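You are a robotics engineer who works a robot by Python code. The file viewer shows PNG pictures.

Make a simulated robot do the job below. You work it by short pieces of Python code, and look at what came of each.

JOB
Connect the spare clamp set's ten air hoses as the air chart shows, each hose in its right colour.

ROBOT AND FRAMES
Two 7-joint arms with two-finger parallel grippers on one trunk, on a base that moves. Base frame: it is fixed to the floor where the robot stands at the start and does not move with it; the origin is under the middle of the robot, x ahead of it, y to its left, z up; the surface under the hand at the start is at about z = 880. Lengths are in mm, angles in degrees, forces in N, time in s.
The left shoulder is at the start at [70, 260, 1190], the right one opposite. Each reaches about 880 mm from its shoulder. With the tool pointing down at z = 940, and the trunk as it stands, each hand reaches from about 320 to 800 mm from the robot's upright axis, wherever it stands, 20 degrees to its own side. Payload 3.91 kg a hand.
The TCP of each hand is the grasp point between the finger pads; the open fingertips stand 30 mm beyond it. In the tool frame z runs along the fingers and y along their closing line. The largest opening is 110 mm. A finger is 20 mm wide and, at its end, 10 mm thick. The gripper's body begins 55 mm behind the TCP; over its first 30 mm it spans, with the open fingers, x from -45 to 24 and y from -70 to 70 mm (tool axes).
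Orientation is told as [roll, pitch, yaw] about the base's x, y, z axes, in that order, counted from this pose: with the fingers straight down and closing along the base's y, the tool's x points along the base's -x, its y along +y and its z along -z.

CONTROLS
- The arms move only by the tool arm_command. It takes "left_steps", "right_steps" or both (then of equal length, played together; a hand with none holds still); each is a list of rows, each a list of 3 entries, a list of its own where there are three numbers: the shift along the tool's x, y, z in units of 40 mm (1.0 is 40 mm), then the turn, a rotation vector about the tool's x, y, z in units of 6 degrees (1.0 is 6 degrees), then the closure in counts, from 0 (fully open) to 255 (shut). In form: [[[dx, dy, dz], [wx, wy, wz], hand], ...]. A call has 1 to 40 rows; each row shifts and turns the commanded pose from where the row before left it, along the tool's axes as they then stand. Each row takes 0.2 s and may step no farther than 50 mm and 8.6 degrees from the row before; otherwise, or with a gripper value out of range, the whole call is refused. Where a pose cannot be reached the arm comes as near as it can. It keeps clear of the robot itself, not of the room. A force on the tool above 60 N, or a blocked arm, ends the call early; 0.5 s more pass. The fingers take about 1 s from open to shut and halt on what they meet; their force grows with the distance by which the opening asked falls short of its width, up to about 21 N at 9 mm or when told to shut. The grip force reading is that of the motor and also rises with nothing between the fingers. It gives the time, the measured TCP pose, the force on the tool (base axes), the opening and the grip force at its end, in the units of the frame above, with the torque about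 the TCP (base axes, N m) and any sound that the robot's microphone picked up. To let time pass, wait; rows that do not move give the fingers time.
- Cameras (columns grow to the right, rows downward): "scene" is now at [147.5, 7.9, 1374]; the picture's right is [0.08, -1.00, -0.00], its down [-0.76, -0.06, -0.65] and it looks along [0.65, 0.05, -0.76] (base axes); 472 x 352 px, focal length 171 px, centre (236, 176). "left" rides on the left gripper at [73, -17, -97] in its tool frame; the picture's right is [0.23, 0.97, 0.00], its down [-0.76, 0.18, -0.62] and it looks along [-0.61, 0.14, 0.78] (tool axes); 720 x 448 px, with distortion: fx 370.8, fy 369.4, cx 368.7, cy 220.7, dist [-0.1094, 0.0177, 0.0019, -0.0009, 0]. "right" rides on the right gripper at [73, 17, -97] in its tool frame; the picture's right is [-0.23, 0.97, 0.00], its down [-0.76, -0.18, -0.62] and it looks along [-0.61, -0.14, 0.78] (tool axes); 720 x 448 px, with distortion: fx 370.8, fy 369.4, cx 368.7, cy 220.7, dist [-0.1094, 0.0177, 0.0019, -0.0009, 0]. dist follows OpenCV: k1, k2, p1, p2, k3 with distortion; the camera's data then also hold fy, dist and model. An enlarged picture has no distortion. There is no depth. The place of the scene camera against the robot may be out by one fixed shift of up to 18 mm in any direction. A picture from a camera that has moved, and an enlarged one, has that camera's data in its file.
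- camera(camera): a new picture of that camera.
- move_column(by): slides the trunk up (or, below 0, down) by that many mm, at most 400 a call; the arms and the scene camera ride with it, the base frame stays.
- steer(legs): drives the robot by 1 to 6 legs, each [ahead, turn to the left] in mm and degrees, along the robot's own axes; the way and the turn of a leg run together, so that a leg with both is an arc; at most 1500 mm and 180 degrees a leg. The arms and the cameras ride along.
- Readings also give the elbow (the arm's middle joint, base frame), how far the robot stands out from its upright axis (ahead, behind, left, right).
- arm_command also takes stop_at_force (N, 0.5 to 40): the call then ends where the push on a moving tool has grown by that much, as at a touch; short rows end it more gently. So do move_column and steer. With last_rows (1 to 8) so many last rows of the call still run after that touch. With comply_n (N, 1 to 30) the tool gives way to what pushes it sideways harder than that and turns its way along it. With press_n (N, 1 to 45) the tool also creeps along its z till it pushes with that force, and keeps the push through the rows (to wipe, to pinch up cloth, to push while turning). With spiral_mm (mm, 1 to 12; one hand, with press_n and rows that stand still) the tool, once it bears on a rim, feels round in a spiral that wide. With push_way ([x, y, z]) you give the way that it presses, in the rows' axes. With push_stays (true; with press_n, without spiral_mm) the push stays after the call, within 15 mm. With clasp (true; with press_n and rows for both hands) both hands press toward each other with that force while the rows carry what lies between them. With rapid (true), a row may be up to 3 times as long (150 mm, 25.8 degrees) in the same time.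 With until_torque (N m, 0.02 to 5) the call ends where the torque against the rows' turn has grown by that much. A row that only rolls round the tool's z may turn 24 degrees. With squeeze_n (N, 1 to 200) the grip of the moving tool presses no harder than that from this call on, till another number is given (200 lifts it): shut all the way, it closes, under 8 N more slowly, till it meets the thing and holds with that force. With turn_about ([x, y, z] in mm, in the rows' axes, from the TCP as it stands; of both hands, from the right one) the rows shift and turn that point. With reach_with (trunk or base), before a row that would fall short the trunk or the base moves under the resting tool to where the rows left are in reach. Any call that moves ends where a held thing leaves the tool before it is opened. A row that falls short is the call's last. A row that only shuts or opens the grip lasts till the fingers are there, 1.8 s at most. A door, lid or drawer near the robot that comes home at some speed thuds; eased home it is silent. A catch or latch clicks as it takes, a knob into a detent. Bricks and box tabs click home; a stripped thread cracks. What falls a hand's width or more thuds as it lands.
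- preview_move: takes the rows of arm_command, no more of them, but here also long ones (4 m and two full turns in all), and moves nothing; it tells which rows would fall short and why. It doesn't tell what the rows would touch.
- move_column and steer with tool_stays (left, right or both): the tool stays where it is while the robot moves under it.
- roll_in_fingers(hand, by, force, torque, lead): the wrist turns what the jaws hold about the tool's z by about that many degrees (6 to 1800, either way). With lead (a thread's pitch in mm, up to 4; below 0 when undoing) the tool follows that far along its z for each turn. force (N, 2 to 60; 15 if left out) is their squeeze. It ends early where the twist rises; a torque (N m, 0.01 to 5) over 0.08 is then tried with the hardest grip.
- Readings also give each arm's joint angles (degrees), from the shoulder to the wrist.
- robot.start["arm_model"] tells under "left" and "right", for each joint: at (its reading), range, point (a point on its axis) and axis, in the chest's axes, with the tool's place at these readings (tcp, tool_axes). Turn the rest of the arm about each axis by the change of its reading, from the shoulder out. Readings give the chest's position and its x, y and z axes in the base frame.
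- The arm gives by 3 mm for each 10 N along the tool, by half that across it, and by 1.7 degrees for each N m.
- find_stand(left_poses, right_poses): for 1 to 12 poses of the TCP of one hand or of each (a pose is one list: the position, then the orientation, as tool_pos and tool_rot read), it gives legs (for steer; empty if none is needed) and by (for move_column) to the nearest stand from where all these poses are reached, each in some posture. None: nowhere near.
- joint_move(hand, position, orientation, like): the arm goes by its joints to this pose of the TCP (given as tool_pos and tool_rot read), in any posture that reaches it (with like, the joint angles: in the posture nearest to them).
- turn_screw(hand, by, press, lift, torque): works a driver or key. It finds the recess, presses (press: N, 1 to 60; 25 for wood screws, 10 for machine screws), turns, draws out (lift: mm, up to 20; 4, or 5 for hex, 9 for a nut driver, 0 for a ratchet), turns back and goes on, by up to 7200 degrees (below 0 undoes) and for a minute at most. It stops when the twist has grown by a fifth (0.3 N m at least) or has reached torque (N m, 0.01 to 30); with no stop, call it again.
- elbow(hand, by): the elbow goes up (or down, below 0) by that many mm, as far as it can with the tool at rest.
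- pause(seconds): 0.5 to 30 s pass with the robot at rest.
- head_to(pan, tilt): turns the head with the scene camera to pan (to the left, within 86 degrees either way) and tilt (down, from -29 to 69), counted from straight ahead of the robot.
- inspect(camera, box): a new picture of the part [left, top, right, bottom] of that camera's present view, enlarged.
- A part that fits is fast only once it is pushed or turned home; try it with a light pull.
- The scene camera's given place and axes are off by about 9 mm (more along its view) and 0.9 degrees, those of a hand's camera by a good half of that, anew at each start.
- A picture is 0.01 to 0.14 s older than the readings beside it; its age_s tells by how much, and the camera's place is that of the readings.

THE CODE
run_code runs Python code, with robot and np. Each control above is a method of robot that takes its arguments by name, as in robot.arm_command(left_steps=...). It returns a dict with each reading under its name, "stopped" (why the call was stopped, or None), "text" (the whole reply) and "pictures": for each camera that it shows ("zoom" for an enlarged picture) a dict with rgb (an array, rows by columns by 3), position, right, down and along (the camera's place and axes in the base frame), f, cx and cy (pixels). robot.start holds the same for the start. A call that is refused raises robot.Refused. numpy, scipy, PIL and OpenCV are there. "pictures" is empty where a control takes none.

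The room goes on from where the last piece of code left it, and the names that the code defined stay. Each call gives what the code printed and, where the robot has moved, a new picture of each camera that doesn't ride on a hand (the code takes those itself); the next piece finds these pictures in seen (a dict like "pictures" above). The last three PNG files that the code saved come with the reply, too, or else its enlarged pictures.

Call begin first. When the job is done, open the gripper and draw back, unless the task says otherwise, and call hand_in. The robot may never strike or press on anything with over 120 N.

Request:
begin()

```text
The code runs in /workdir/runs/start0.
time: 0.0
left_tool_pos: [503.3, 155.3, 1251.3]
left_tool_rot: [0.0, 0.1, 0.0]
left_wrist_force: [0.1, 0.0, -0.3]
left_ft_torque: [-0.01, -0.02, -0.02]
left_gripper_width: 110.1
left_gripper_force: 0.1
left_joint angles: [144.6, 11.6, -121.5, 86.2, -79.4, 53.9, 154.2]
left_elbow: [302.0, 310.8, 1487.5]
right_tool_pos: [336.4, -191.1, 1176.5]
right_tool_rot: [0.1, -0.2, 0.0]
right_wrist_force: [1.4, -0.7, 0.3]
right_ft_torque: [-0.02, 0.02, -0.01]
right_gripper_width: 109.8
right_gripper_force: 0.1
right_joint angles: [137.7, 33.4, -90.6, 135.8, -76.3, 45.7, -162.0]
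right_elbow: [294.6, -443.2, 1435.6]
trunk travel left (down, up): [-700.0, 240.0]
robot x, y, heading: [-1.7, -1.6, 0.0]
stands out: [557.0, 284.0, 388.0, 506.0]
chest position: [-0.4, 0.4, 1189.9]
chest axes: [[1.0, 0.0, -0.0002], [0.0, 1.0, 0.0001], [0.0002, -0.0001, 1.0]]
head pan, tilt: [4.7, 49.4]
at 0 s; pictures: scene
```

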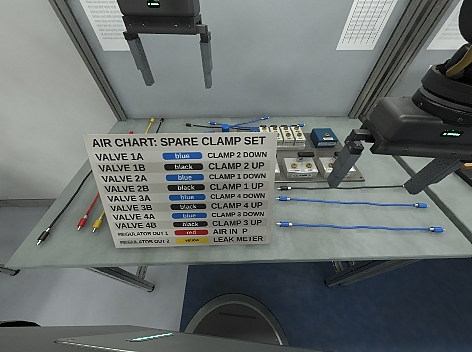

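```python
from PIL import Image
import json
def save(p,name):
    Image.fromarray(np.asarray(p['rgb']).astype('uint8')).save(name)
r=robot.inspect(camera='scene',box=[80,125,290,255])
print(r['text'])
save(r['pictures']['zoom'],'a.png')
r=robot.camera(camera='left'); save(r['pictures']['left'],'b.png'); print({k:v for k,v in r['pictures']['left'].items() if k!='rgb'})
r=robot.camera(camera='right'); save(r['pictures']['right'],'c.png')
print(robot.start.keys())
print(robot.start['arm_model'])
```

```text
2.25 times; it has an f, cx and cy of its own
{'position': array([ 431.4,  139.5, 1347.3]), 'right': array([-0.2279,  0.9737,  0.0011]), 'down': array([0.7622, 0.1777, 0.6225]), 'along': array([ 0.6059,  0.1427, -0.7826]), 'f': 370.8, 'cx': 368.7, 'cy': 220.7, 'fy': 369.4, 'dist': array([-0.1094,  0.0177,  0.0019, -0.0009,  0.    ]), 'model': 'radial', 'age_s': 0.045}
dict_keys(['stopped', 'text', 'time', 'left_tool_pos', 'left_tool_rot', 'left_wrist_force', 'left_ft_torque', 'left_gripper_width', 'left_gripper_force', 'left_joint angles', 'left_elbow', 'right_tool_pos', 'right_tool_rot', 'right_wrist_force', 'right_ft_torque', 'right_gripper_width', 'right_gripper_force', 'right_joint angles', 'right_elbow', 'trunk travel left (down, up)', 'robot x, y, heading', 'stands out', 'chest position', 'chest axes', 'head pan, tilt', 'pictures', 'arm_model'])
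{'left': {'at': [144.64, 11.61, -121.48, 86.17, -79.44, 53.93, 154.16], 'range': [[-66.0, 170.0], [-23.0, 147.0], [-147.0, 147.0], [2.0, 144.0], [-84.0, 84.0], [-115.0, 115.0], [-172.0, 172.0]], 'point': [[69.8, 187.9, 0.1], [69.8, 260.2, 0.1], [134.2, 283.1, 90.8], [300.5, 310.5, 297.4], [447.4, 128.2, 297.3], [503.8, 155.5, 251.6], [503.7, 155.5, 196.6]], 'axis': [[0.0, -1.0, 0.0001], [-0.8157, 0.0, 0.5785], [-0.5667, -0.2014, -0.7989], [0.6348, 0.5115, -0.5792], [-0.5304, -0.2567, -0.808], [-0.4361, 0.8999, 0.0004], [0.0007, -0.0001, 1.0]], 'slides': [False, False, False, False, False, False, False], 'tcp': [503.6, 155.5, 61.6], 'tool_axes': [[-1.0, -0.0003, 0.0007], [-0.0003, 1.0, 0.0001], [-0.0007, 0.0001, -1.0]]}, 'right': {'at': [137.73, 33.41, -90.59, 135.75, -76.31, 45.72, -162.04], 'range': [[-66.0, 170.0], [-23.0, 147.0], [-147.0, 147.0], [2.0, 144.0], [-84.0, 84.0], [-115.0, 115.0], [-172.0, 172.0]], 'point': [[69.8, -187.7, 0.1], [69.8, -260.1, 0.1], [133.6, -322.6, 70.2], [294.0, -442.5, 246.3], [282.4, -209.2, 230.7], [335.3, -192.0, 176.7], [335.4, -191.8, 121.7]], 'axis': [[0.0, -1.0, 0.0001], [0.7401, 0.0, -0.6725], [0.5614, -0.5506, 0.6178], [-0.7362, 0.0087, 0.6767], [0.6625, 0.2137, 0.7179], [-0.3087, 0.9512, 0.0017], [0.0022, 0.0024, -1.0]], 'slides': [False, False, False, False, False, False, False], 'tcp': [335.7, -191.5, -13.3], 'tool_axes': [[-1.0, -0.0003, -0.0022], [-0.0004, 1.0, 0.0024], [0.0022, 0.0024, -1.0]]}}
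at 0 s; pictures: a.png, b.png, c.png
```

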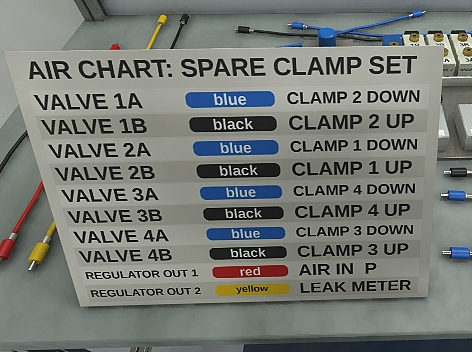

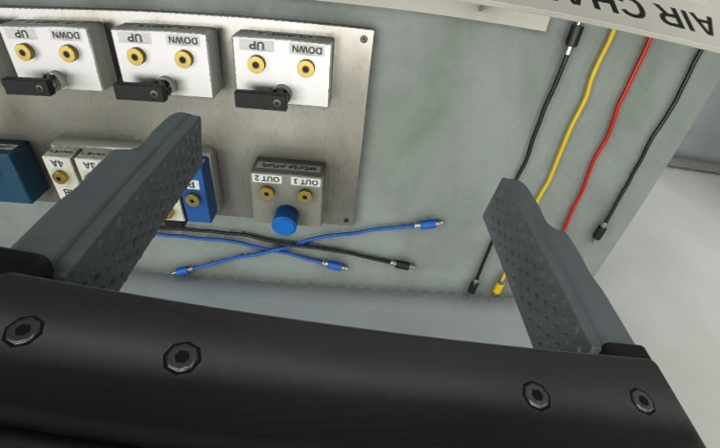

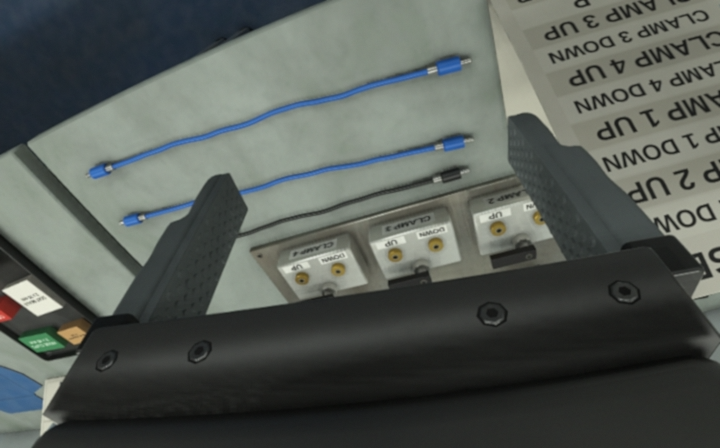

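```python
print({k:v for k,v in robot.start['pictures']['scene'].items() if k!='rgb'})
r=robot.inspect(camera='scene',box=[170,100,370,250]); save(r['pictures']['zoom'],'a.png')
r=robot.inspect(camera='scene',box=[20,100,220,250]); save(r['pictures']['zoom'],'b.png')
r=robot.inspect(camera='left',box=[0,0,400,280]); save(r['pictures']['zoom'],'c.png');print({k:v for k,v in r['pictures']['zoom'].items() if k!='rgb'})
```

```text
{'position': array([ 147.5,    7.9, 1374. ]), 'right': array([ 8.120e-02, -9.967e-01, -1.000e-04]), 'down': array([-0.7563, -0.0616, -0.6513]), 'along': array([ 0.6491,  0.0529, -0.7588]), 'f': 171.4, 'cx': 236.0, 'cy': 176.0, 'age_s': 0.035}
{'position': array([ 431.4,  139.5, 1347.3]), 'right': array([-0.2279,  0.9737,  0.0011]), 'down': array([0.7622, 0.1777, 0.6225]), 'along': array([ 0.6059,  0.1427, -0.7826]), 'f': 512.9, 'cx': 596.6, 'cy': 358.9, 'age_s': 0.045}
at 0 s; pictures: a.png, b.png, c.png
```

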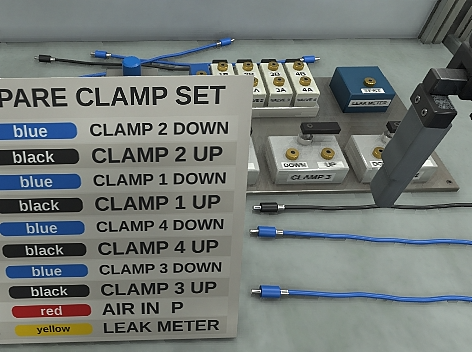

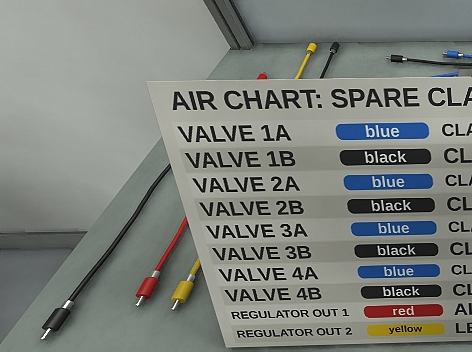

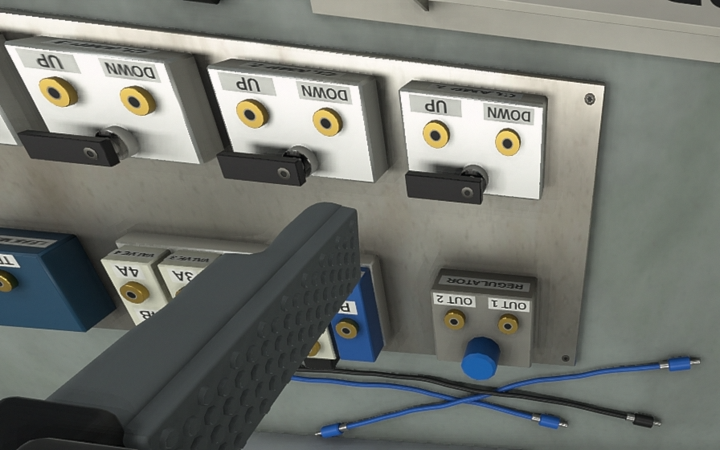

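```python
import cv2, time
from scipy.spatial.transform import Rotation as Rot
np.set_printoptions(precision=2,suppress=True,linewidth=160)
R0=np.diag([-1.,1,-1])
def rpy2R(rpy): return Rot.from_euler('xyz',rpy,degrees=True).as_matrix()@R0
def R2rpy(R): return Rot.from_matrix(R@R0).as_euler('xyz',degrees=True)
S={'last':robot.start}
def upd(r):
    if 'left_tool_pos' in r: S['last']=r
    return r
def pose(h):
    r=S['last']; return np.array(r[h+'_tool_pos'],float), rpy2R(r[h+'_tool_rot'])
def ray(p,u,v):
    if 'dist' in p and p.get('dist') is not None:
        K=np.array([[p['f'],0,p['cx']],[0,p.get('fy',p['f']),p['cy']],[0,0,1]])
        xy=cv2.undistortPointsIter(np.array([[[u,v]]],float),K,np.array(p['dist'],float),None,None,(cv2.TERM_CRITERIA_COUNT|cv2.TERM_CRITERIA_EPS,50,1e-9))[0,0]
    else: xy=((u-p['cx'])/p['f'],(v-p['cy'])/p['f'])
    d=np.array(p['along'])+xy[0]*np.array(p['right'])+xy[1]*np.array(p['down'])
    return np.array(p['position'],float),d/np.linalg.norm(d)
def onz(p,u,v,z):
    o,d=ray(p,u,v); return o+d*(z-o[2])/d[2]
def proj(p,X):
    X=np.asarray(X,float); D=X-np.array(p['position'])
    zc=D@np.array(p['along']); x=D@np.array(p['right'])/zc; y=D@np.array(p['down'])/zc
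    if 'dist' in p and p.get('dist') is not None:
        k1,k2,p1,p2,k3=p['dist']; r2=x*x+y*y; c=1+k1*r2+k2*r2*r2
        x,y=x*c+2*p1*x*y+p2*(r2+2*x*x), y*c+p1*(r2+2*y*y)+2*p2*x*y
    u=p['cx']+p['f']*x; v=p['cy']+p.get('fy',p['f'])*y
    u=np.where(zc>1,u,-1e4); 
    return np.stack([u,v],-1)
def tri(obs):
    A=np.zeros((3,3));b=np.zeros(3);rs=[]
    for p,u,v in obs:
        o,d=ray(p,u,v);M=np.eye(3)-np.outer(d,d);A+=M;b+=M@o;rs.append((o,M))
    X=np.linalg.solve(A,b); return X,[round(float(np.linalg.norm(M@(X-o))),2) for o,M in rs]
def cam(c): return robot.camera(camera=c)['pictures'][c]
def zoom(c,box): return robot.inspect(camera=c,box=[int(round(b)) for b in box])['pictures']['zoom']
P={}
P['s0']=robot.start['pictures']['scene']; P['l0']=cam('left'); P['r0']=cam('right')
ims=[]
for pan,tilt in [(0,-10),(-45,30),(45,30),(0,40)]:
    r=upd(robot.head_to(pan=pan,tilt=tilt)); p=cam('scene'); P[f's{pan}_{tilt}']=p; ims.append(p['rgb'])
Image.fromarray(np.vstack([np.hstack(ims[:2]),np.hstack(ims[2:])])).save('a.png')
print(r['text'])
```

```text
time: 6.8
left_tool_pos: [503.3, 155.3, 1251.3]
left_tool_rot: [0.0, 0.1, 0.0]
left_wrist_force: [-0.4, -0.2, -0.3]
left_ft_torque: [0.02, 0.01, 0.04]
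left_gripper_width: 110.1
left_gripper_force: 0.1
left_joint angles: [144.6, 11.6, -121.5, 86.2, -79.4, 53.9, 154.2]
left_elbow: [302.0, 310.8, 1487.5]
right_tool_pos: [336.4, -191.1, 1176.5]
right_tool_rot: [0.1, -0.2, 0.0]
right_wrist_force: [-0.1, 1.2, -0.4]
right_ft_torque: [0.04, -0.04, 0.01]
right_gripper_width: 109.8
right_gripper_force: 0.0
right_joint angles: [137.7, 33.4, -90.6, 135.8, -76.3, 45.7, -162.0]
right_elbow: [294.6, -443.2, 1435.6]
trunk travel left (down, up): [-700.0, 240.0]
robot x, y, heading: [-1.7, -1.6, 0.0]
stands out: [557.0, 284.0, 388.0, 506.0]
chest position: [-0.4, 0.5, 1189.9]
chest axes: [[1.0, 0.0, -0.0002], [0.0, 1.0, 0.0], [0.0002, 0.0, 1.0]]
head pan, tilt: [0.1, 39.9]
at 7 s; pictures: scene, a.png
```

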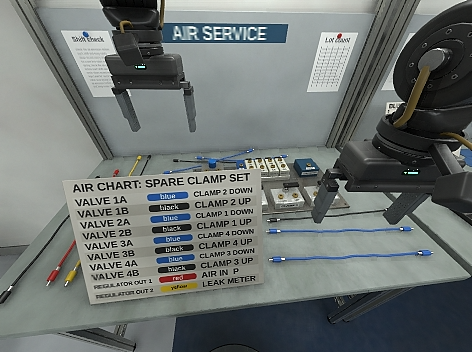

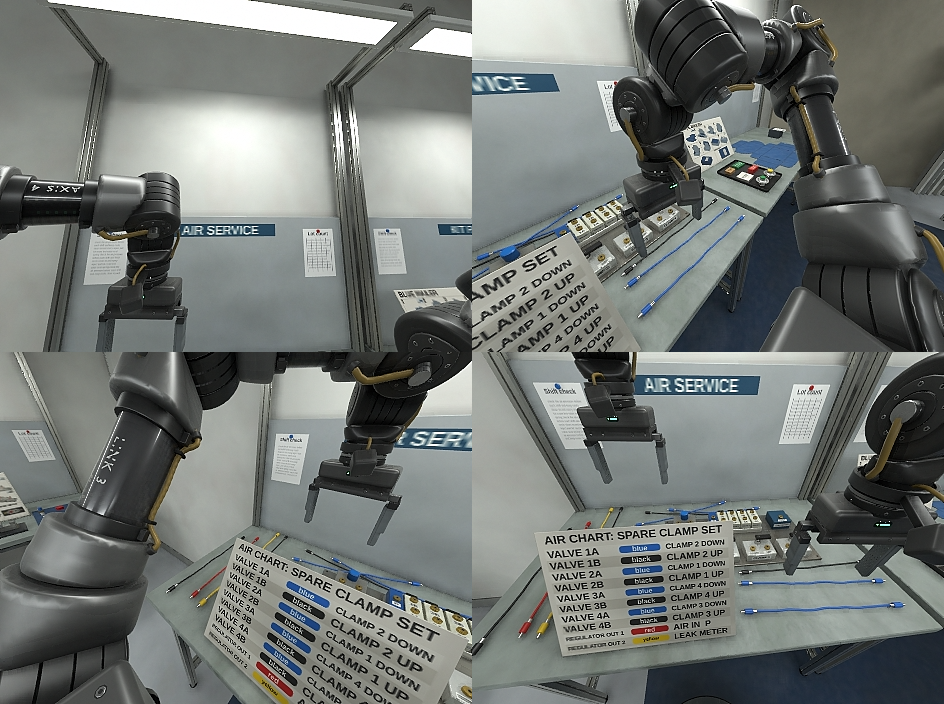

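```python
G={'left':0,'right':0}
def rows_between(p0,Ra,p1,Rb,g,step=30,ang=6,n=None):
    dv=Rot.from_matrix(Ra.T@Rb).as_rotvec()
    if n is None: n=max(1,int(np.ceil(max(np.linalg.norm(p1-p0)/step,np.degrees(np.linalg.norm(dv))/ang))))
    rows=[];R=Ra.copy()
    for i in range(n):
        d=R.T@((p1-p0)/n)
        rows.append([[float(x) for x in d/40],[float(x) for x in np.degrees(dv)/n/6],int(g)])
        R=R@Rot.from_rotvec(dv/n).as_matrix()
    return rows
def path_rows(h,wps,g=None,step=30,ang=6):
    p,R=pose(h); rows=[]
    if g is None: g=G[h]
    for w in wps:
        p1=np.array(w[0],float); R1=R if w[1] is None else w[1]
        rows+=rows_between(p,R,p1,R1,g,step,ang); p,R=p1,R1
    return rows
def brief(h,r=None):
    r=r or S['last']
    print(h,'t',r['time'],'pos',r[h+'_tool_pos'],'rot',r[h+'_tool_rot'],'F',r[h+'_wrist_force'],'w',r[h+'_gripper_width'],'gf',r[h+'_gripper_force'],'stopped',r['stopped'])
def send(h,rows,**kw):
    r=None
    for i in range(0,len(rows),40):
        r=upd(robot.arm_command(**{h+'_steps':rows[i:i+40]},**kw))
        if r['stopped']: print('STOPPED',r['stopped']); break
    G[h]=rows[-1][2]
    return r
def prev(h,wps):
    rows=path_rows(h,wps,step=60,ang=12)
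    return robot.preview_move(**{h+'_steps':rows[:40]})['text']
def go(h,p,R=None,g=None,step=30,ang=6,q=False,**kw):
    r=send(h,path_rows(h,[(p,R)],g,step,ang),**kw)
    if not q: brief(h)
    return r
for R in [rpy2R([0,25,0])]:
    print(R[:,2])
    print(prev('left',[([620,100,1260],R)]))
print(robot.preview_move(left_steps=[[[0,0,0],[0,0,0],0]]).keys())
```

```text
[-0.42  0.   -0.91]
left hand would fall short: row 2, 3 (row 2: joint 3, 5 at its end (1 is at the shoulder); short by 44.0 mm and 8.0 degrees; no clear posture reaches the last pose from here; it does with the base 100.0 mm ahead and 0.0 to the left; it does with the tool turned by [-19.0, -21.0, 9.0] degrees about the base axes; with reach_with the robot looks for a place from which the rows are in reach)
dict_keys(['stopped', 'text', 'every row is in reach', 'pictures'])
at 7 s; pictures: scene
```

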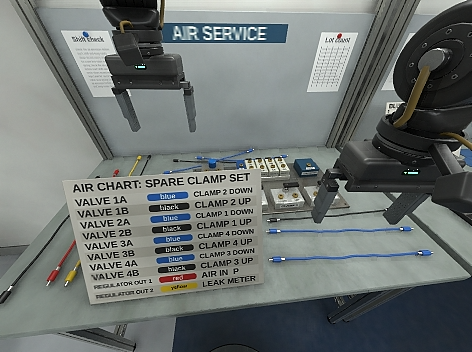

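```python
from scipy.optimize import least_squares
AM=robot.start['arm_model']
class Arm:
    def __init__(s,h):
        m=AM[h]; s.h=h; s.q0=np.array(m['at']); s.rng=np.array(m['range']); s.pt=np.array(m['point']); 
        s.ax=np.array(m['axis']); s.ax/=np.linalg.norm(s.ax,axis=1)[:,None]
        s.tcp=np.array(m['tcp']); T=np.array(m['tool_axes']).T; u,_,vt=np.linalg.svd(T); s.T=u@vt
        s.K=[np.array([[0,-a[2],a[1]],[a[2],0,-a[0]],[-a[1],a[0],0]]) for a in s.ax]; s.K2=[k@k for k in s.K]
    def fk(s,q,full=False):
        R=np.eye(3); t=np.zeros(3); pts=[];axs=[]
        d=np.radians(np.asarray(q)-s.q0)
        for i in range(7):
            pts.append(R@s.pt[i]+t); axs.append(R@s.ax[i])
            Ri=np.eye(3)+np.sin(d[i])*s.K[i]+(1-np.cos(d[i]))*s.K2[i]
            t=t+R@(s.pt[i]-Ri@s.pt[i]); R=R@Ri
        if full: return R@s.tcp+t,R@s.T,np.array(pts),np.array(axs)
        return R@s.tcp+t,R@s.T
    def ik(s,p,R,q,it=60,margin=3,center=0.0):
        q=np.array(q,float); lo=s.rng[:,0]+margin; hi=s.rng[:,1]-margin; q=np.clip(q,lo,hi)
        for k in range(it):
            pp,RR,pts,axs=s.fk(q,True)
            e=np.r_[p-pp,200*cv2.Rodrigues(R@RR.T)[0].ravel()]
            err=np.linalg.norm(e)
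            if err<0.2 and (center==0 or k>25): break
            J=np.vstack([np.cross(axs,pp-pts).T,200*axs.T])
            if err>80: e=e*80/err
            free=np.ones(7,bool)
            for _ in range(3):
                Jf=J*free
                Ji=Jf.T@np.linalg.inv(Jf@Jf.T+100*np.eye(6))
                dq=Ji@e
                if center and k<it-8:
                    x=(q-(lo+hi)/2)/((hi-lo)/2); g=-center*x**5
                    dq=dq+(np.eye(7)-Ji@Jf)@(g*free)
                qn=q+np.degrees(dq); bad=((qn<lo)&(q<=lo+1e-6))|((qn>hi)&(q>=hi-1e-6))
                if not (bad&free).any(): break
                free&=~bad
            q=np.clip(qn,lo,hi)
        pp,RR=s.fk(q); return q,float(np.linalg.norm(np.r_[p-pp,200*cv2.Rodrigues(R@RR.T)[0].ravel()]))
    def marg(s,q): return float(np.min(np.minimum(q-s.rng[:,0],s.rng[:,1]-q)))
A={h:Arm(h) for h in ['left','right']}
def chest():
    r=S['last']; return np.array(r['chest position']),np.array(r['chest axes']).T
def qnow(h): return np.array(S['last'][h+'_joint angles'])
rng=np.random.default_rng(0)
def solve(h,p,R,c=None,n=8,seeds=None):
    if c is None: c=chest()
    cp,cR=c; a=A[h]; out=[]
    sd=list(seeds or [qnow(h)])+[rng.uniform(a.rng[:,0],a.rng[:,1]) for _ in range(n)]
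    for q in sd:
        q,e=a.ik(cR.T@(np.array(p)-cp),cR.T@R,q,center=0.3)
        if e<1: out.append(q)
    return sorted(out,key=lambda q:-a.marg(q))
for h in A:
    print(A[h].fk(np.zeros(7),True))
t=time.time()
for q in solve('left',[560,100,1200],rpy2R([0,0,0])): print(q,A['left'].fk(q,True)[2][3])
print(time.time()-t)
import os; print(os.cpu_count())
```

```text
(array([  69.95,  260.25, -877.92]), array([[-1.,  0.,  0.],
       [ 0.,  1., -0.],
       [-0., -0., -1.]]), array([[  69.8 ,  187.9 ,    0.1 ],
       [  69.8 ,  260.2 ,    0.09],
       [  69.77,  260.22, -113.48],
       [ 100.81,  260.31, -378.3 ],
       [  69.83,  260.25, -610.36],
       [  69.85,  260.29, -687.92],
       [  69.92,  260.27, -742.92]]), array([[ 0., -1.,  0.],
       [ 1., -0.,  0.],
       [-0.,  0.,  1.],
       [-0., -1., -0.],
       [ 1., -0.,  0.],
       [-0., -1.,  0.],
       [-0.,  0.,  1.]]))
(array([  69.99, -260.3 , -877.86]), array([[-1., -0.,  0.],
       [-0.,  1., -0.],
       [-0., -0., -1.]]), array([[  69.8 , -187.7 ,    0.1 ],
       [  69.8 , -260.1 ,    0.11],
       [  69.74, -260.1 , -113.42],
       [ 100.84, -260.18, -378.28],
       [  69.9 , -260.23, -610.33],
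       [  69.96, -260.19, -687.86],
       [  69.97, -260.26, -742.86]]), array([[ 0., -1.,  0.],
       [-1.,  0., -0.],
       [ 0., -0., -1.],
       [ 0., -1.,  0.],
       [-1.,  0., -0.],
       [ 0., -1.,  0.],
       [ 0., -0., -1.]]))
[ 135.08    1.77 -123.4    72.56  -76.74   51.84  153.11] [349.44 246.03 256.5 ]
[ 135.08    1.77 -123.39   72.56  -76.74   51.83  153.11] [349.44 246.03 256.5 ]
0.21068215370178223
2
at 7 s; pictures: none, as the robot has not moved
```

```python
for dz in [0,120,235]:
  for p,rpy in [([560,100,1150],[0,0,0]),([650,100,1150],[0,20,0]),([560,0,930],[0,-45,0]),([560,0,930],[0,45,0]),([560,0,930],[0,-45,-90]),([560,0,930],[0,45,-90])]:
    s=solve('left',p,rpy2R(rpy),c=(np.array([0,0,1190+dz]),np.eye(3)),n=12)
    u=[]
    for q in s:
        if all(np.abs(q-x).max()>20 for x in u): u.append(q)
    print(dz,p,rpy,[np.round(q).astype(int).tolist() for q in u])
```

```text
0 [560, 100, 1150] [0, 0, 0] [[129, 6, -118, 79, -76, 42, 159]]
0 [650, 100, 1150] [0, 20, 0] []
0 [560, 0, 930] [0, -45, 0] []
0 [560, 0, 930] [0, 45, 0] []
0 [560, 0, 930] [0, -45, -90] [[82, 24, -90, 90, -46, 11, 67]]
0 [560, 0, 930] [0, 45, -90] []
120 [560, 100, 1150] [0, 0, 0] [[114, 9, -112, 86, -74, 25, 165]]
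120 [650, 100, 1150] [0, 20, 0] []
120 [560, 0, 930] [0, -45, 0] [[41, 7, -80, 95, 41, -86, 39], [44, 8, -66, 95, -39, -87, 105], [42, 9, -75, 97, 11, -87, 65], [24, -12, -53, 89, 79, -65, -28]]
120 [560, 0, 930] [0, 45, 0] []
120 [560, 0, 930] [0, -45, -90] [[69, 20, -90, 78, -42, 9, 53]]
120 [560, 0, 930] [0, 45, -90] []
235 [560, 100, 1150] [0, 0, 0] [[99, 10, -109, 84, -74, 10, 164]]
235 [650, 100, 1150] [0, 20, 0] [[77, -10, 15, 9, -43, -111, 54], [76, -17, -13, 10, 44, -112, -26]]
235 [560, 0, 930] [0, -45, 0] [[48, 8, -93, 80, -8, -71, 101], [33, 5, -78, 78, 30, -68, 49], [25, 0, -66, 76, 41, -62, 27]]
235 [560, 0, 930] [0, 45, 0] []
235 [560, 0, 930] [0, -45, -90] [[59, 13, -92, 58, -37, 15, 39], [50, 10, -65, 52, -55, 3, 20], [72, -20, 138, 45, 67, -14, 139]]
235 [560, 0, 930] [0, 45, -90] []
at 7 s; pictures: none, as the robot has not moved
```

```python
r=upd(robot.move_column(by=220)); print(r['text'])
r=upd(robot.head_to(pan=0,tilt=55))
P['s1']=cam('scene'); P['l1']=cam('left'); P['r1']=cam('right')
P['s1z']=zoom('scene',[100,90,400,300]); save(P['s1z'],'a.png'); save(P['l1'],'b.png'); save(P['r1'],'c.png')
```

```text
time: 10.0
left_tool_pos: [505.3, 156.1, 1471.1]
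left_tool_rot: [0.0, 0.1, 0.0]
left_wrist_force: [0.0, -0.3, 0.6]
left_ft_torque: [-0.02, -0.02, -0.01]
left_gripper_width: 110.1
left_gripper_force: 0.0
left_joint angles: [144.6, 11.5, -121.5, 85.9, -79.6, 54.0, 153.9]
left_elbow: [301.0, 311.7, 1704.2]
right_tool_pos: [336.0, -191.5, 1397.3]
right_tool_rot: [0.2, -0.2, 0.0]
right_wrist_force: [-0.4, -0.1, 0.7]
right_ft_torque: [0.0, 0.0, -0.01]
right_gripper_width: 109.8
right_gripper_force: 0.0
right_joint angles: [137.7, 33.4, -90.5, 135.6, -76.6, 45.9, -162.3]
right_elbow: [294.5, -440.5, 1652.5]
trunk travel left (down, up): [-920.0, 20.0]
robot x, y, heading: [-1.7, -1.6, 0.0]
stands out: [558.0, 284.0, 387.0, 506.0]
chest position: [0.9, -0.4, 1407.8]
chest axes: [[1.0, 0.0, -0.0005], [0.0, 1.0, 0.0001], [0.0005, -0.0001, 1.0]]
head pan, tilt: [0.1, 39.9]
at 11 s; pictures: scene, a.png, b.png, c.png
```

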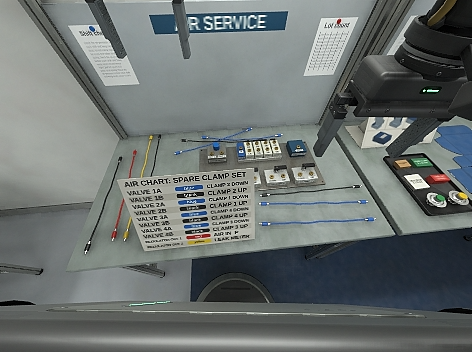

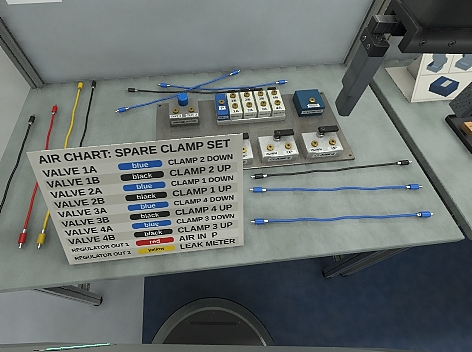

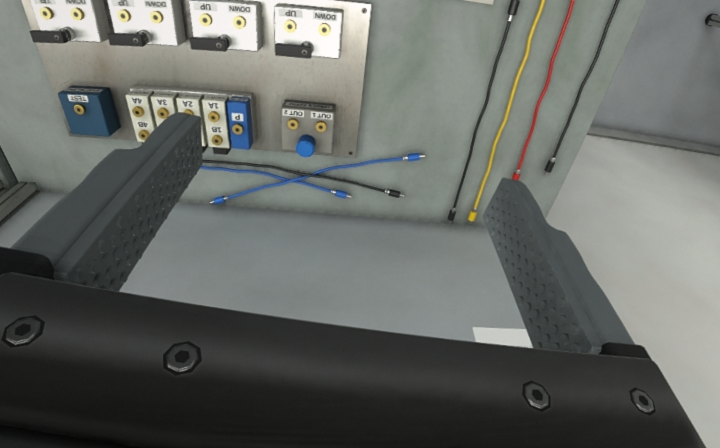

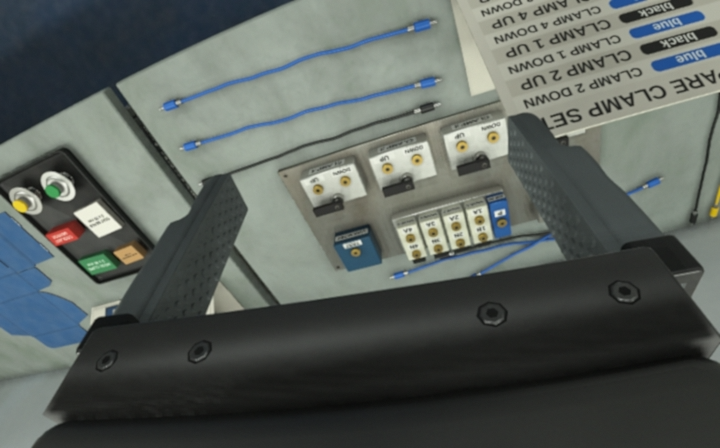

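```python
from PIL import ImageDraw
def ortho(p,z,x0,x1,y0,y1,s=1.0,grid=50):
    # picture up=+x, left=+y
    xs=np.arange(x1,x0,-1/s); ys=np.arange(y1,y0,-1/s)
    X,Y=np.meshgrid(xs,ys,indexing='ij'); Pts=np.stack([X,Y,np.full_like(X,z)],-1)
    uv=proj(p,Pts.reshape(-1,3)).reshape(X.shape+(2,)).astype('float32')
    im=cv2.remap(np.asarray(p['rgb']).astype('uint8'),uv[...,0],uv[...,1],cv2.INTER_CUBIC)
    I=Image.fromarray(im); d=ImageDraw.Draw(I,'RGBA')
    if grid:
        for x in np.arange(np.ceil(x0/grid)*grid,x1,grid):
            d.line([(0,(x1-x)*s),(I.width,(x1-x)*s)],fill=(255,0,255,70)); d.text((2,(x1-x)*s),f'{x:g}',fill=(255,0,0))
        for y in np.arange(np.ceil(y0/grid)*grid,y1,grid):
            d.line([((y1-y)*s,0),((y1-y)*s,I.height)],fill=(255,0,255,70)); d.text(((y1-y)*s+1,2),f'{y:g}',fill=(255,0,0))
    return I
for a,b in [((86,135),(38,151)),((276,132),(243,133)),((116,248),(68,264)),((270,243),(245,246))]:
    print(tri([(P['s0'],*a),(P['s1z'],*b)]))
print(tri([(P['s0'],39,241),(P['s1'],87,248)]),tri([(P['s0'],436,230),(P['s1z'],425,214)]))
ortho(P['s1'],880,200,1000,-600,750).save('a.png')
ortho(P['l1'],880,400,1000,-400,750).save('b.png')
ortho(P['r1'],880,200,1000,-600,450).save('c.png')
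```

```text
(array([ 418.39,  334.64, 1162.59]), [5.5, 5.5])
(array([ 479.64,  -57.14, 1145.78]), [1.88, 1.88])
(array([282.4 , 361.77, 869.67]), [0.8, 0.8])
(array([322.24, -74.62, 891.61]), [2.43, 2.43])
(array([280.61, 560.97, 900.45]), [6.4, 6.4]) (array([ 408.27, -572.32,  878.5 ]), [0.97, 0.97])
at 11 s; pictures: a.png, b.png, c.png
```

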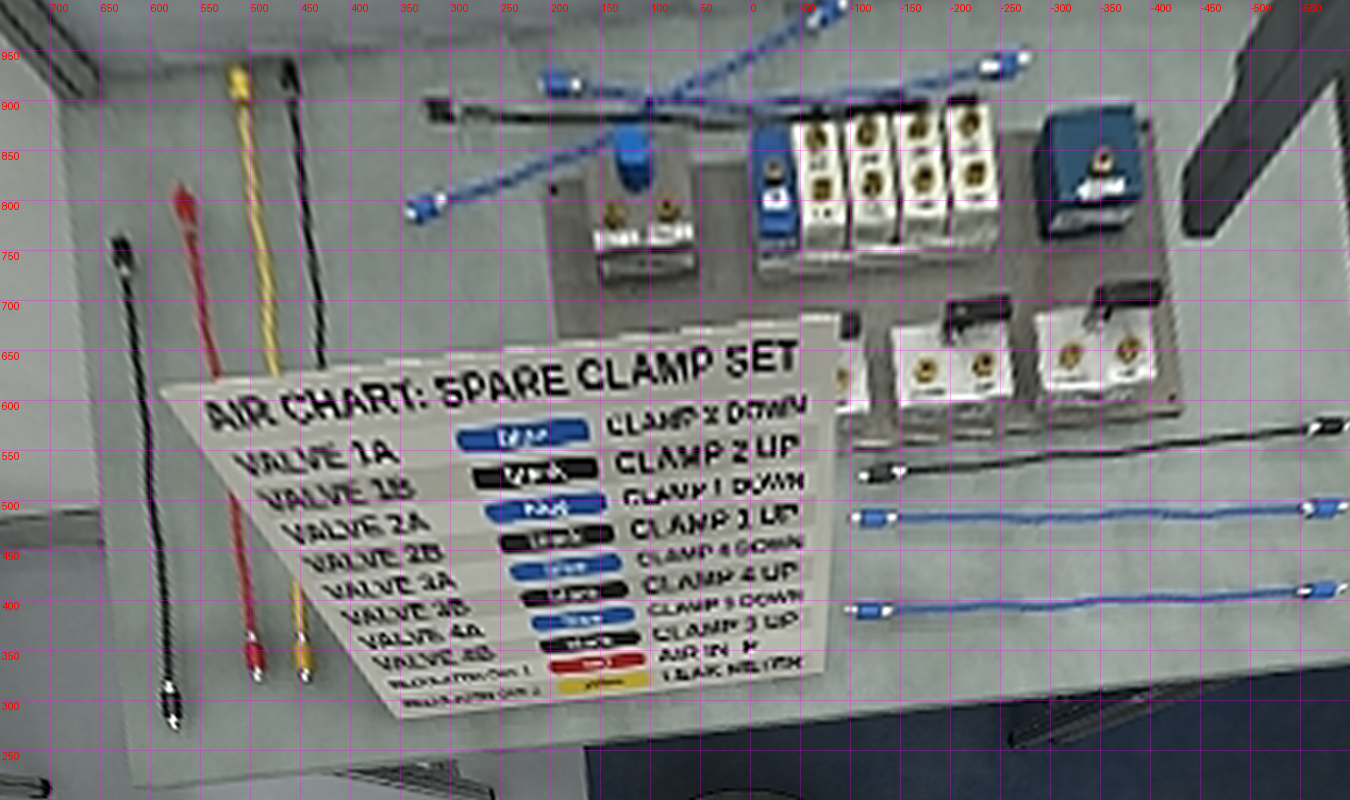

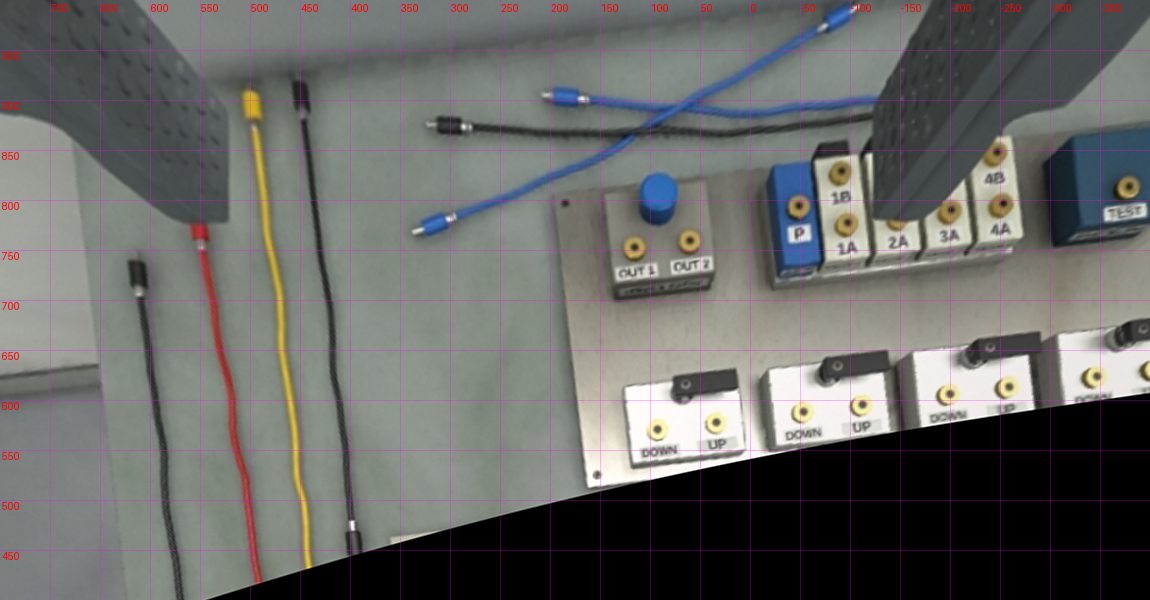

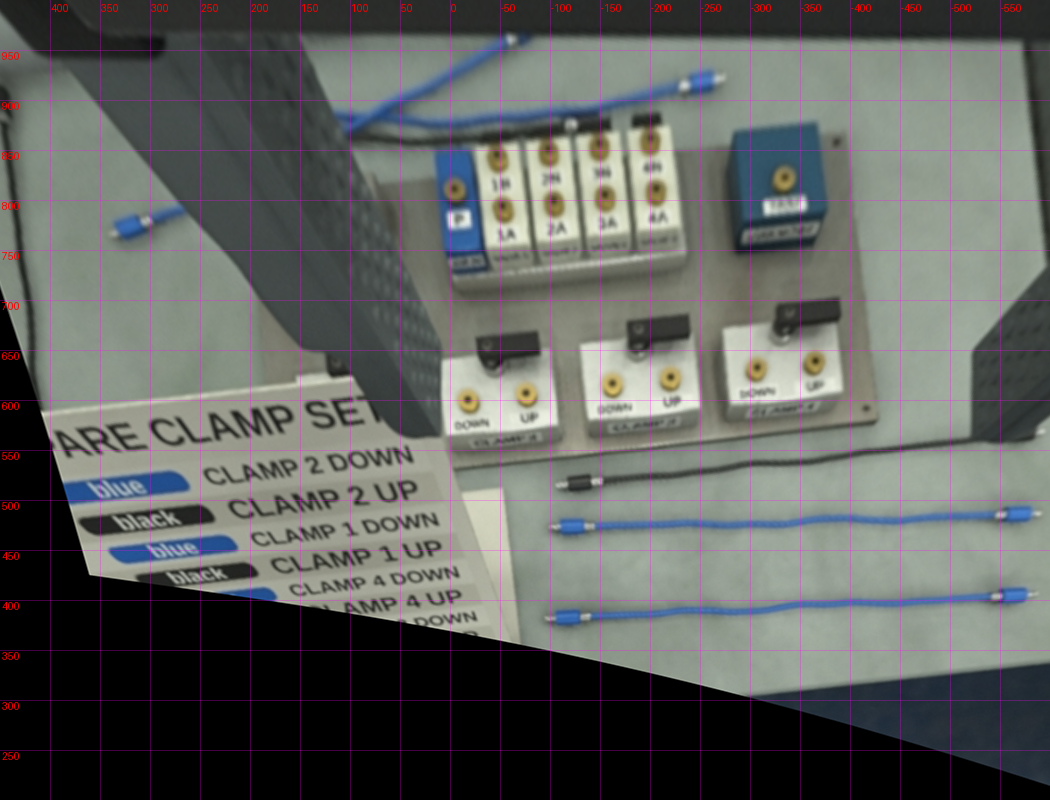

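```python
def box_sd(X,c,Rb,hs):
    d=np.abs((X-c)@Rb)-hs
    return np.linalg.norm(np.maximum(d,0),axis=-1)+np.minimum(d.max(-1),0)
TA=np.radians(5.6); ex=np.array([np.cos(TA),np.sin(TA),0]); ey=np.array([-np.sin(TA),np.cos(TA),0]); ez=np.array([0,0,1.])
RT=np.c_[ex,ey,ez]
def mk_chart(bl,br,tl,tr):
    bl,br,tl,tr=map(lambda v:np.array(v,float),(bl,br,tl,tr)); c=(bl+br+tl+tr)/4
    a=(bl+tl-br-tr)/2; b=(tl+tr-bl-br)/2; w=np.linalg.norm(a); a/=w; b-=a*(a@b); h=np.linalg.norm(b); b/=h
    return c,np.c_[a,b,np.cross(a,b)],np.array([w/2+3,h/2+3,6])
OB={'chart':mk_chart([280,358,885],[322,-72,885],[432,368,1152],[476,-58,1152]),
    'foot':(np.array([400,150,885.]),RT,np.array([100,215,10.])),
    'wall':(np.array([975,0,1200.])+ex*50,RT,np.array([50,2000,1000.])),
    'table':(np.array([620,0,860.]),RT,np.array([350,1500,20.])),
    'dev':(np.array([690,-120,905.]),RT,np.array([140,280,35.]))}
def tool_spheres(h,w=40):
    s=[]
    for y in (-50,-25,0,25,50):
        for x in (-25,4):
            for z in (-75,-95): s.append([x,y,z,21])
    sy=-17 if h=='left' else 17
    s+= [[78,sy,-103,24],[50,sy,-115,20],[0,0,-130,42],[0,0,-160,42]]
    for sg in(-1,1):
        for z in (-45,-25,-5,10): s.append([0,sg*(w/2+7),z,11])
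    return np.array(s,float)
def spheres(h,q,c=None,w=40):
    cp,cR=c or chest(); p,R,pts,axs=A[h].fk(q,True)
    ts=tool_spheres(h,w); X=[p+ts[:,:3]@R.T]; r=[ts[:,3]]; nm=['tool']*len(ts)
    for a,b,rad,n,name in [(pts[1],pts[3],65,6,'upper'),(pts[3],pts[4],50,6,'fore'),(pts[4],pts[5],52,3,'wrist')]:
        t=np.linspace(0,1,n)[:,None]; X.append(a+(b-a)*t); r.append(np.full(n,rad)); nm+=[name]*n
    return np.vstack(X)@cR.T+cp,np.concatenate(r),nm
def clear(h,q,c=None,w=40,obs=None):
    X,r,nm=spheres(h,q,c,w); out={}
    for k,b in OB.items():
        if obs and k not in obs: continue
        d=box_sd(X,*b)-r; i=d.argmin(); out[k]=(round(float(d[i])),nm[i])
    return out
def sim(h,wps,q=None,c=None,w=110):
    cp,cR=c or chest(); a=A[h]
    if q is None: q=qnow(h)
    p,R=a.fk(q); p=cR@p+cp; R=cR@R; worst={}; me=0
    for p1,R1 in wps:
        p1=np.array(p1,float); R1=R if R1 is None else R1
        dv=Rot.from_matrix(R.T@R1).as_rotvec(); n=max(1,int(max(np.linalg.norm(p1-p)/25,np.degrees(np.linalg.norm(dv))/6)))
        for i in range(1,n+1):
            pi=p+(p1-p)*i/n; Ri=R@Rot.from_rotvec(dv*i/n).as_matrix()
            q,e=a.ik(cR.T@(pi-cp),cR.T@Ri,q,margin=1); me=max(me,e)
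            for k,v in clear(h,q,(cp,cR),w).items():
                if k not in worst or v[0]<worst[k][0]: worst[k]=v
        p,R=p1,R1
    return round(me,1),q,worst
for wp in [([480,-230,1150],rpy2R([0,0,0])),([560,-200,1130],rpy2R([0,10,20]))]:
    print(sim('right',[wp])); print(prev('right',[wp]))
```

```text
(33.1, array([ 124.42,   15.02, -146.  ,  120.17,  -40.03,    6.8 , -171.  ]), {'chart': (84, 'tool'), 'foot': (251, 'tool'), 'wall': (472, 'tool'), 'table': (247, 'tool'), 'dev': (200, 'tool')})
right hand would fall short: row 3, 4, 5 (row 3: joint 3, 7 at its end (1 is at the shoulder); short by 11.0 mm and 0.0 degrees; another posture of the arm reaches the last pose; with reach_with the robot looks for a place from which the rows are in reach)
(114.8, array([ 120.14,    2.55, -146.  ,  106.57,  -40.35,   13.43, -171.  ]), {'chart': (40, 'tool'), 'foot': (215, 'tool'), 'wall': (423, 'tool'), 'table': (224, 'tool'), 'dev': (166, 'tool')})
right hand would fall short: row 2, 3, 4, 5, 6 (row 2: joint 3, 7 at its end (1 is at the shoulder); short by 40.0 mm and 3.0 degrees; another posture of the arm reaches the last pose; with reach_with the robot looks for a place from which the rows are in reach)
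at 11 s; pictures: scene
```

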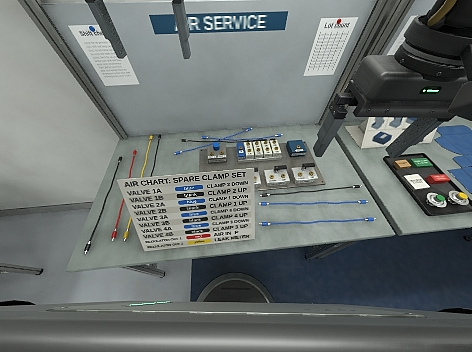

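```python
def Rax(i,a):
    c,s=np.cos(a),np.sin(a); M=np.zeros(np.shape(a)+(3,3)); j,k=(i+1)%3,(i+2)%3
    M[...,i,i]=1; M[...,j,j]=c; M[...,k,k]=c; M[...,k,j]=s; M[...,j,k]=-s; return M
SE=np.array([-31.0,378.35]); EP=np.array([30.97,232.05])   # (x,z): S-E, E-P5
L1=np.linalg.norm(SE);L2=np.linalg.norm(EP); aS=np.arctan2(SE[0],SE[1]); aE=np.arctan2(EP[0],EP[1])
def allik(h,p,R,c=None,m=2,d7=4):
    cp,cR=c or chest(); sg=1 if h=='left' else -1
    p=cR.T@(np.array(p,float)-cp); M=cR.T@R@R0
    Sh=np.array([69.8,260.2*sg,0.1]); w=M.T@(Sh-p)-np.array([0,0,190.])
    if np.linalg.norm(w)>690: return np.zeros((0,7))
    q7=np.radians(np.arange(-172+m,172-m+.1,d7))[:,None]; q6=np.radians(np.linspace(-115,115,47))[None,:]
    def f(q7,q6):
        c7,s7=np.cos(sg*q7),np.sin(sg*q7); x=c7*w[0]-s7*w[1]; y=s7*w[0]+c7*w[1]; z=w[2]
        c6,s6=np.cos(-q6),np.sin(-q6); vx=c6*x+s6*z; vz=-s6*x+c6*z-77.55; vy=y+0*vx
        cs=(vx*vx+vy*vy+vz*vz-L1*L1-L2*L2)/(2*L1*L2); ok=np.abs(cs)<=1
        q4=np.arccos(np.clip(cs,-1,1))+aE-aS
        v4x=L1*np.sin(aS+q4)+EP[0]; v4z=L1*np.cos(aS+q4)+EP[1]
        return vx-v4x,ok,q4,vy,vz,v4z
    F,ok,*_=f(q7,q6)
    i,j=np.nonzero((F[:,:-1]*F[:,1:]<0)&(ok[:,:-1]|ok[:,1:]))
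    if len(i)==0: return np.zeros((0,7))
    a=q6[0,j].copy(); b=q6[0,j+1].copy(); fa=F[i,j].copy(); q7=q7[i,0]
    for _ in range(8):
        mid=(a+b)/2; fm=f(q7,mid)[0]; t=fm*fa>0; a=np.where(t,mid,a); fa=np.where(t,fm,fa); b=np.where(t,b,mid)
    q6=(a+b)/2; F,ok,q4,vy,vz,v4z=f(q7,q6)
    s4=np.sign(v4z); t5=np.arctan2(vy*s4,vz*s4); q5=sg*t5
    M3=M@Rax(2,-sg*q7)@Rax(1,q6)@Rax(0,-t5)@Rax(1,q4)
    b=np.arcsin(np.clip(-M3[:,1,2],-1,1)); a=np.arctan2(M3[:,0,2],M3[:,2,2]); g=np.arctan2(M3[:,1,0],M3[:,1,1])
    wr=lambda x:(x+np.pi)%(2*np.pi)-np.pi
    Q=np.degrees(np.vstack([np.c_[-a,sg*b,sg*g,q4,q5,q6,q7][ok],np.c_[-wr(a+np.pi),sg*wr(np.pi-b),sg*wr(g+np.pi),q4,q5,q6,q7][ok]]))
    rg=A[h].rng; return Q[np.all((Q>=rg[:,0]+m)&(Q<=rg[:,1]-m),axis=1)]
def margs(h,Q):
    rg=A[h].rng; return np.minimum(Q-rg[:,0],rg[:,1]-Q).min(1)
t=time.time()
for h,p in [('right',[480,-230,1150]),('left',[500,150,1250])]:
    Q=allik(h,p,rpy2R([0,0,0])); print(len(Q)); 
    for q in Q[::4]: print(q,A[h].fk(q)[0]+chest()[0], R2rpy(A[h].fk(q)[1]))
print(time.time()-t)
def Rins(psi,th=35): return rpy2R([0,-th,psi])
def Rpick(phi,al=55): return rpy2R([0,al,phi+180])
# map: right arm, target relative to base
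for name,fn,z in [('ins',Rins,975),('pick',Rpick,903)]:
  print(name,'rows x, cols y; best over trunk; list of azimuth ranges with margin>6')
  for x in (400,500,600,700,800):
    line=[]
    for y in (200,0,-200,-400,-600):
        s=''
        for a in range(-180,180,15):
            b=0
            for tz in (1150,1280,1420):
                Q=allik('right',[x,y,z],fn(a),(np.array([0,0,tz]),np.eye(3)),d7=8)
                if len(Q): b=max(b,margs('right',Q).max())
            s+= '#' if b>12 else ('+' if b>5 else '.')
            if a in(-105,-15,75): s+=' '
        line.append(s)
    print(x,' | '.join(line))
print(time.time()-t)
```

```text
1
[ 104.75   32.68 -111.43  114.12  -72.85    5.93  170.  ] [ 480.12 -229.94 1150.14] [-0.01 -0.01 -0.  ]
0
0.0935981273651123
ins rows x, cols y; best over trunk; list of azimuth ranges with margin>6
400 ...... ...... .+#### ###+.. | ##+... .....+ ###### ###### | ##++++ +...+# ###### ###### | ##+++. ..#### ###### ###### | ###### ###### ###### ###+##
500 ...... ...... .++### ##+... | +..... ...++# ###### ###### | ++...+ +.++## ###### ###### | +##++. .+#### ###### ####++ | .##### ###### ###### #+....
600 ...... ...... ...+++ +..... | ...... ..+### ###### ####.. | ...+++ ++#### ###### ####+. | ...### ###### ###### ##.... | ...+## ###### #####+ ......
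700 ...... ...... ...... ...... | ...... ...++# ###### #+.... | ...... ###### ###### ##.... | .....# ###### ###### ...... | ...... ###### ###... ......
800 ...... ...... ...... ...... | ...... ...... ++#+.. ...... | ...... ...### #####. ...... | ...... ..#### ####.. ...... | ...... ...... ...... ......
pick rows x, cols y; best over trunk; list of azimuth ranges with margin>6
400 ...... ...... .+#### ####+. | +..... .....+ ###### ###### | +..... ....+# +##### ###### | ++#+.. .+#### ###### ###+.+ | +##### ###### ###### #+....
500 ...... ...... .+#### ###+.. | ...... ...### ###### #####+ | ....++ ..+### ###### ###++. | ..+++. +##### ###### ###... | .+#### ###### ###### #.....
600 ...... ...... .+#### #+.... | ...... ...+## ###### ####.. | ...... .##### ###### ###+.. | ...##. ###### ###### ##+... | ....## ###### #####. ......
700 ...... ...... ..+##+ ...... | ...... ...+## ###### #..... | ...... +##### ###### #..... | .....# ###### ###### ...... | ...... ###### ###... ......
800 ...... ...... ...... ...... | ...... .....# #####. ...... | ...... ...### #####. ...... | ...... ..#### ####.. ...... | ...... ...### #..... ......
2.3992919921875
at 11 s; pictures: none, as the robot has not moved
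```

```python
p,R=pose('left')
send('left',path_rows('left',[(p,rpy2R([0,0,-90])),(p,rpy2R([0,0,-175]))],ang=8)); brief('left'); print(qnow('left'))
P['lb']=cam('left'); save(P['lb'],'a.png')
```

```text
left t 16.4 pos [503.4, 155.3, 1472.4] rot [0.0, 0.1, -175.1] F [0.9, -0.1, 0.1] w 110.1 gf 0.2 stopped None
[ 149.8    9.6 -131.4   89.5  -65.2   58.6  -14.4]
at 16 s; pictures: scene, a.png
```

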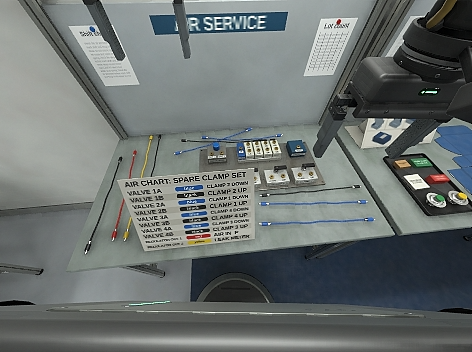

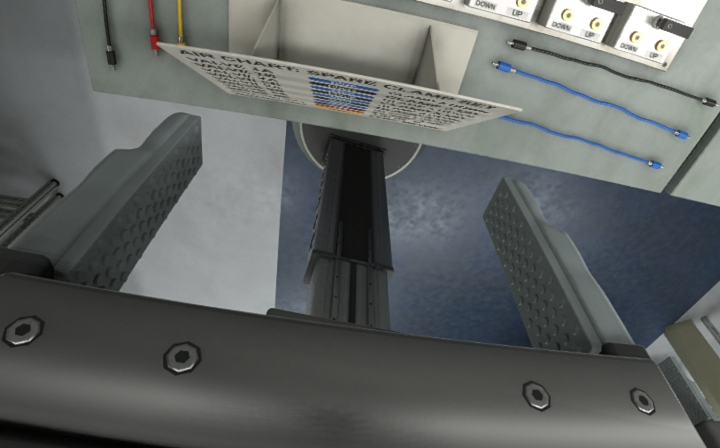

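```python
print(tri([(P['s0'],86,135),(P['s1z'],38,151),(P['lb'],158,42)]),tri([(P['s0'],276,132),(P['s1z'],243,133),(P['lb'],521,109)]))
print('foot',onz(P['lb'],479,13,885),onz(P['lb'],456,88,885))
print('legs',tri([(P['s0'],153,288),(P['s1'],162,274)]),tri([(P['s0'],326,281),(P['s1'],301,253)]))
def jsim(h,q1,q0=None,c=None,w=110,n=20):
    if q0 is None: q0=qnow(h)
    worst={}
    for t in np.linspace(0,1,n):
        for k,v in clear(h,q0+(q1-q0)*t,c,w).items():
            if k not in worst or v[0]<worst[k][0]: worst[k]=v
    return worst
def best(h,p,R,c=None,q0=None,w=40,wq=0.05,obs=('chart','wall'),cmax=60,mmax=25):
    Q=allik(h,p,R,c)
    if len(Q)==0: return None
    sc=[]
    for q in Q:
        cl=min(v[0] for v in clear(h,q,c,w,obs).values())
        s=min(margs(h,q[None])[0],mmax)+min(cl,cmax)*0.5
        if q0 is not None: s-=wq*np.linalg.norm(q-q0)
        sc.append(s)
    return Q[int(np.argmax(sc))]
for p,R in [([600,-300,1200],Rpick(60,35)),([650,-200,1200],Rpick(45,35)),([650,-200,1150],Rpick(90,40)),([560,-260,1200],Rins(20,10))]:
    q=best('right',p,R,q0=qnow('right')); print(p,q, None if q is None else jsim('right',q))
```

```text
(array([ 432.19,  358.67, 1148.59]), [1.13, 13.52, 12.71]) (array([ 478.4 ,  -54.07, 1144.71]), [2.15, 5.08, 6.81])
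foot [543.98 -27.28 885.  ] [411.93 -46.04 885.  ]
legs (array([ 314.34,  722.17, -333.99]), [0.16, 0.16]) (array([ 346.12, -404.37,  434.71]), [13.1, 13.1])
[600, -300, 1200] [ 100.48   53.74 -105.56   96.    -48.01   14.81 -102.  ] {'chart': (175, 'tool'), 'foot': (354, 'tool'), 'wall': (338, 'tool'), 'table': (301, 'tool'), 'dev': (241, 'tool')}
[650, -200, 1200] [ 93.18  39.71 -93.78  92.86 -53.48  -2.71 -82.  ] {'chart': (124, 'tool'), 'foot': (314, 'tool'), 'wall': (288, 'tool'), 'table': (301, 'tool'), 'dev': (241, 'tool')}
[650, -200, 1150] [  89.39   31.46 -100.05   63.71  -54.91   36.49 -138.  ] {'chart': (130, 'tool'), 'foot': (281, 'tool'), 'wall': (270, 'tool'), 'table': (251, 'tool'), 'dev': (191, 'tool')}
[560, -260, 1200] [ 113.46   34.88 -118.87  103.87  -64.08    7.63  138.  ] {'chart': (140, 'tool'), 'foot': (319, 'tool'), 'wall': (389, 'tool'), 'table': (299, 'tool'), 'dev': (239, 'tool')}
at 16 s; pictures: none, as the robot has not moved
```

```python
OB['chart']=mk_chart([280,360,885],[322,-72,885],[432,370,1150],[478,-55,1150])
OB['foot']=(np.array([410,150,885.]),RT,np.array([110,215,10.]))
def jgo(h,p,R,q=None,w=110,minc=15,force=False):
    if q is None: q=best(h,p,R,q0=qnow(h))
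    if q is None: raise Exception('no ik')
    c=jsim(h,q,w=w)
    if min(v[0] for v in c.values())<minc and not force: raise Exception('clearance %s'%c)
    r=upd(robot.joint_move(hand=h,position=[float(x) for x in p],orientation=[float(x) for x in R2rpy(R)],like=[float(x) for x in q])); brief(h); print(' q',qnow(h),'plan',np.round(q))
    return r
jgo('right',[650,-200,1200],Rpick(45,35))
P['r2']=cam('right'); save(P['r2'],'a.png')
print(chest())
```

```text
right t 18.6 pos [648.9, -200.4, 1200.0] rot [-0.2, 35.0, -135.0] F [0.2, 0.2, -1.1] w 109.8 gf 0.1 stopped None
 q [ 92.5  39.8 -92.5  92.8 -54.3  -2.8 -82.4] plan [ 93.  40. -94.  93. -53.  -3. -82.]
(array([  -0.2,    0.6, 1410.4]), array([[ 1.,  0.,  0.],
       [-0.,  1.,  0.],
       [ 0.,  0.,  1.]]))
at 19 s; pictures: scene, a.png
```

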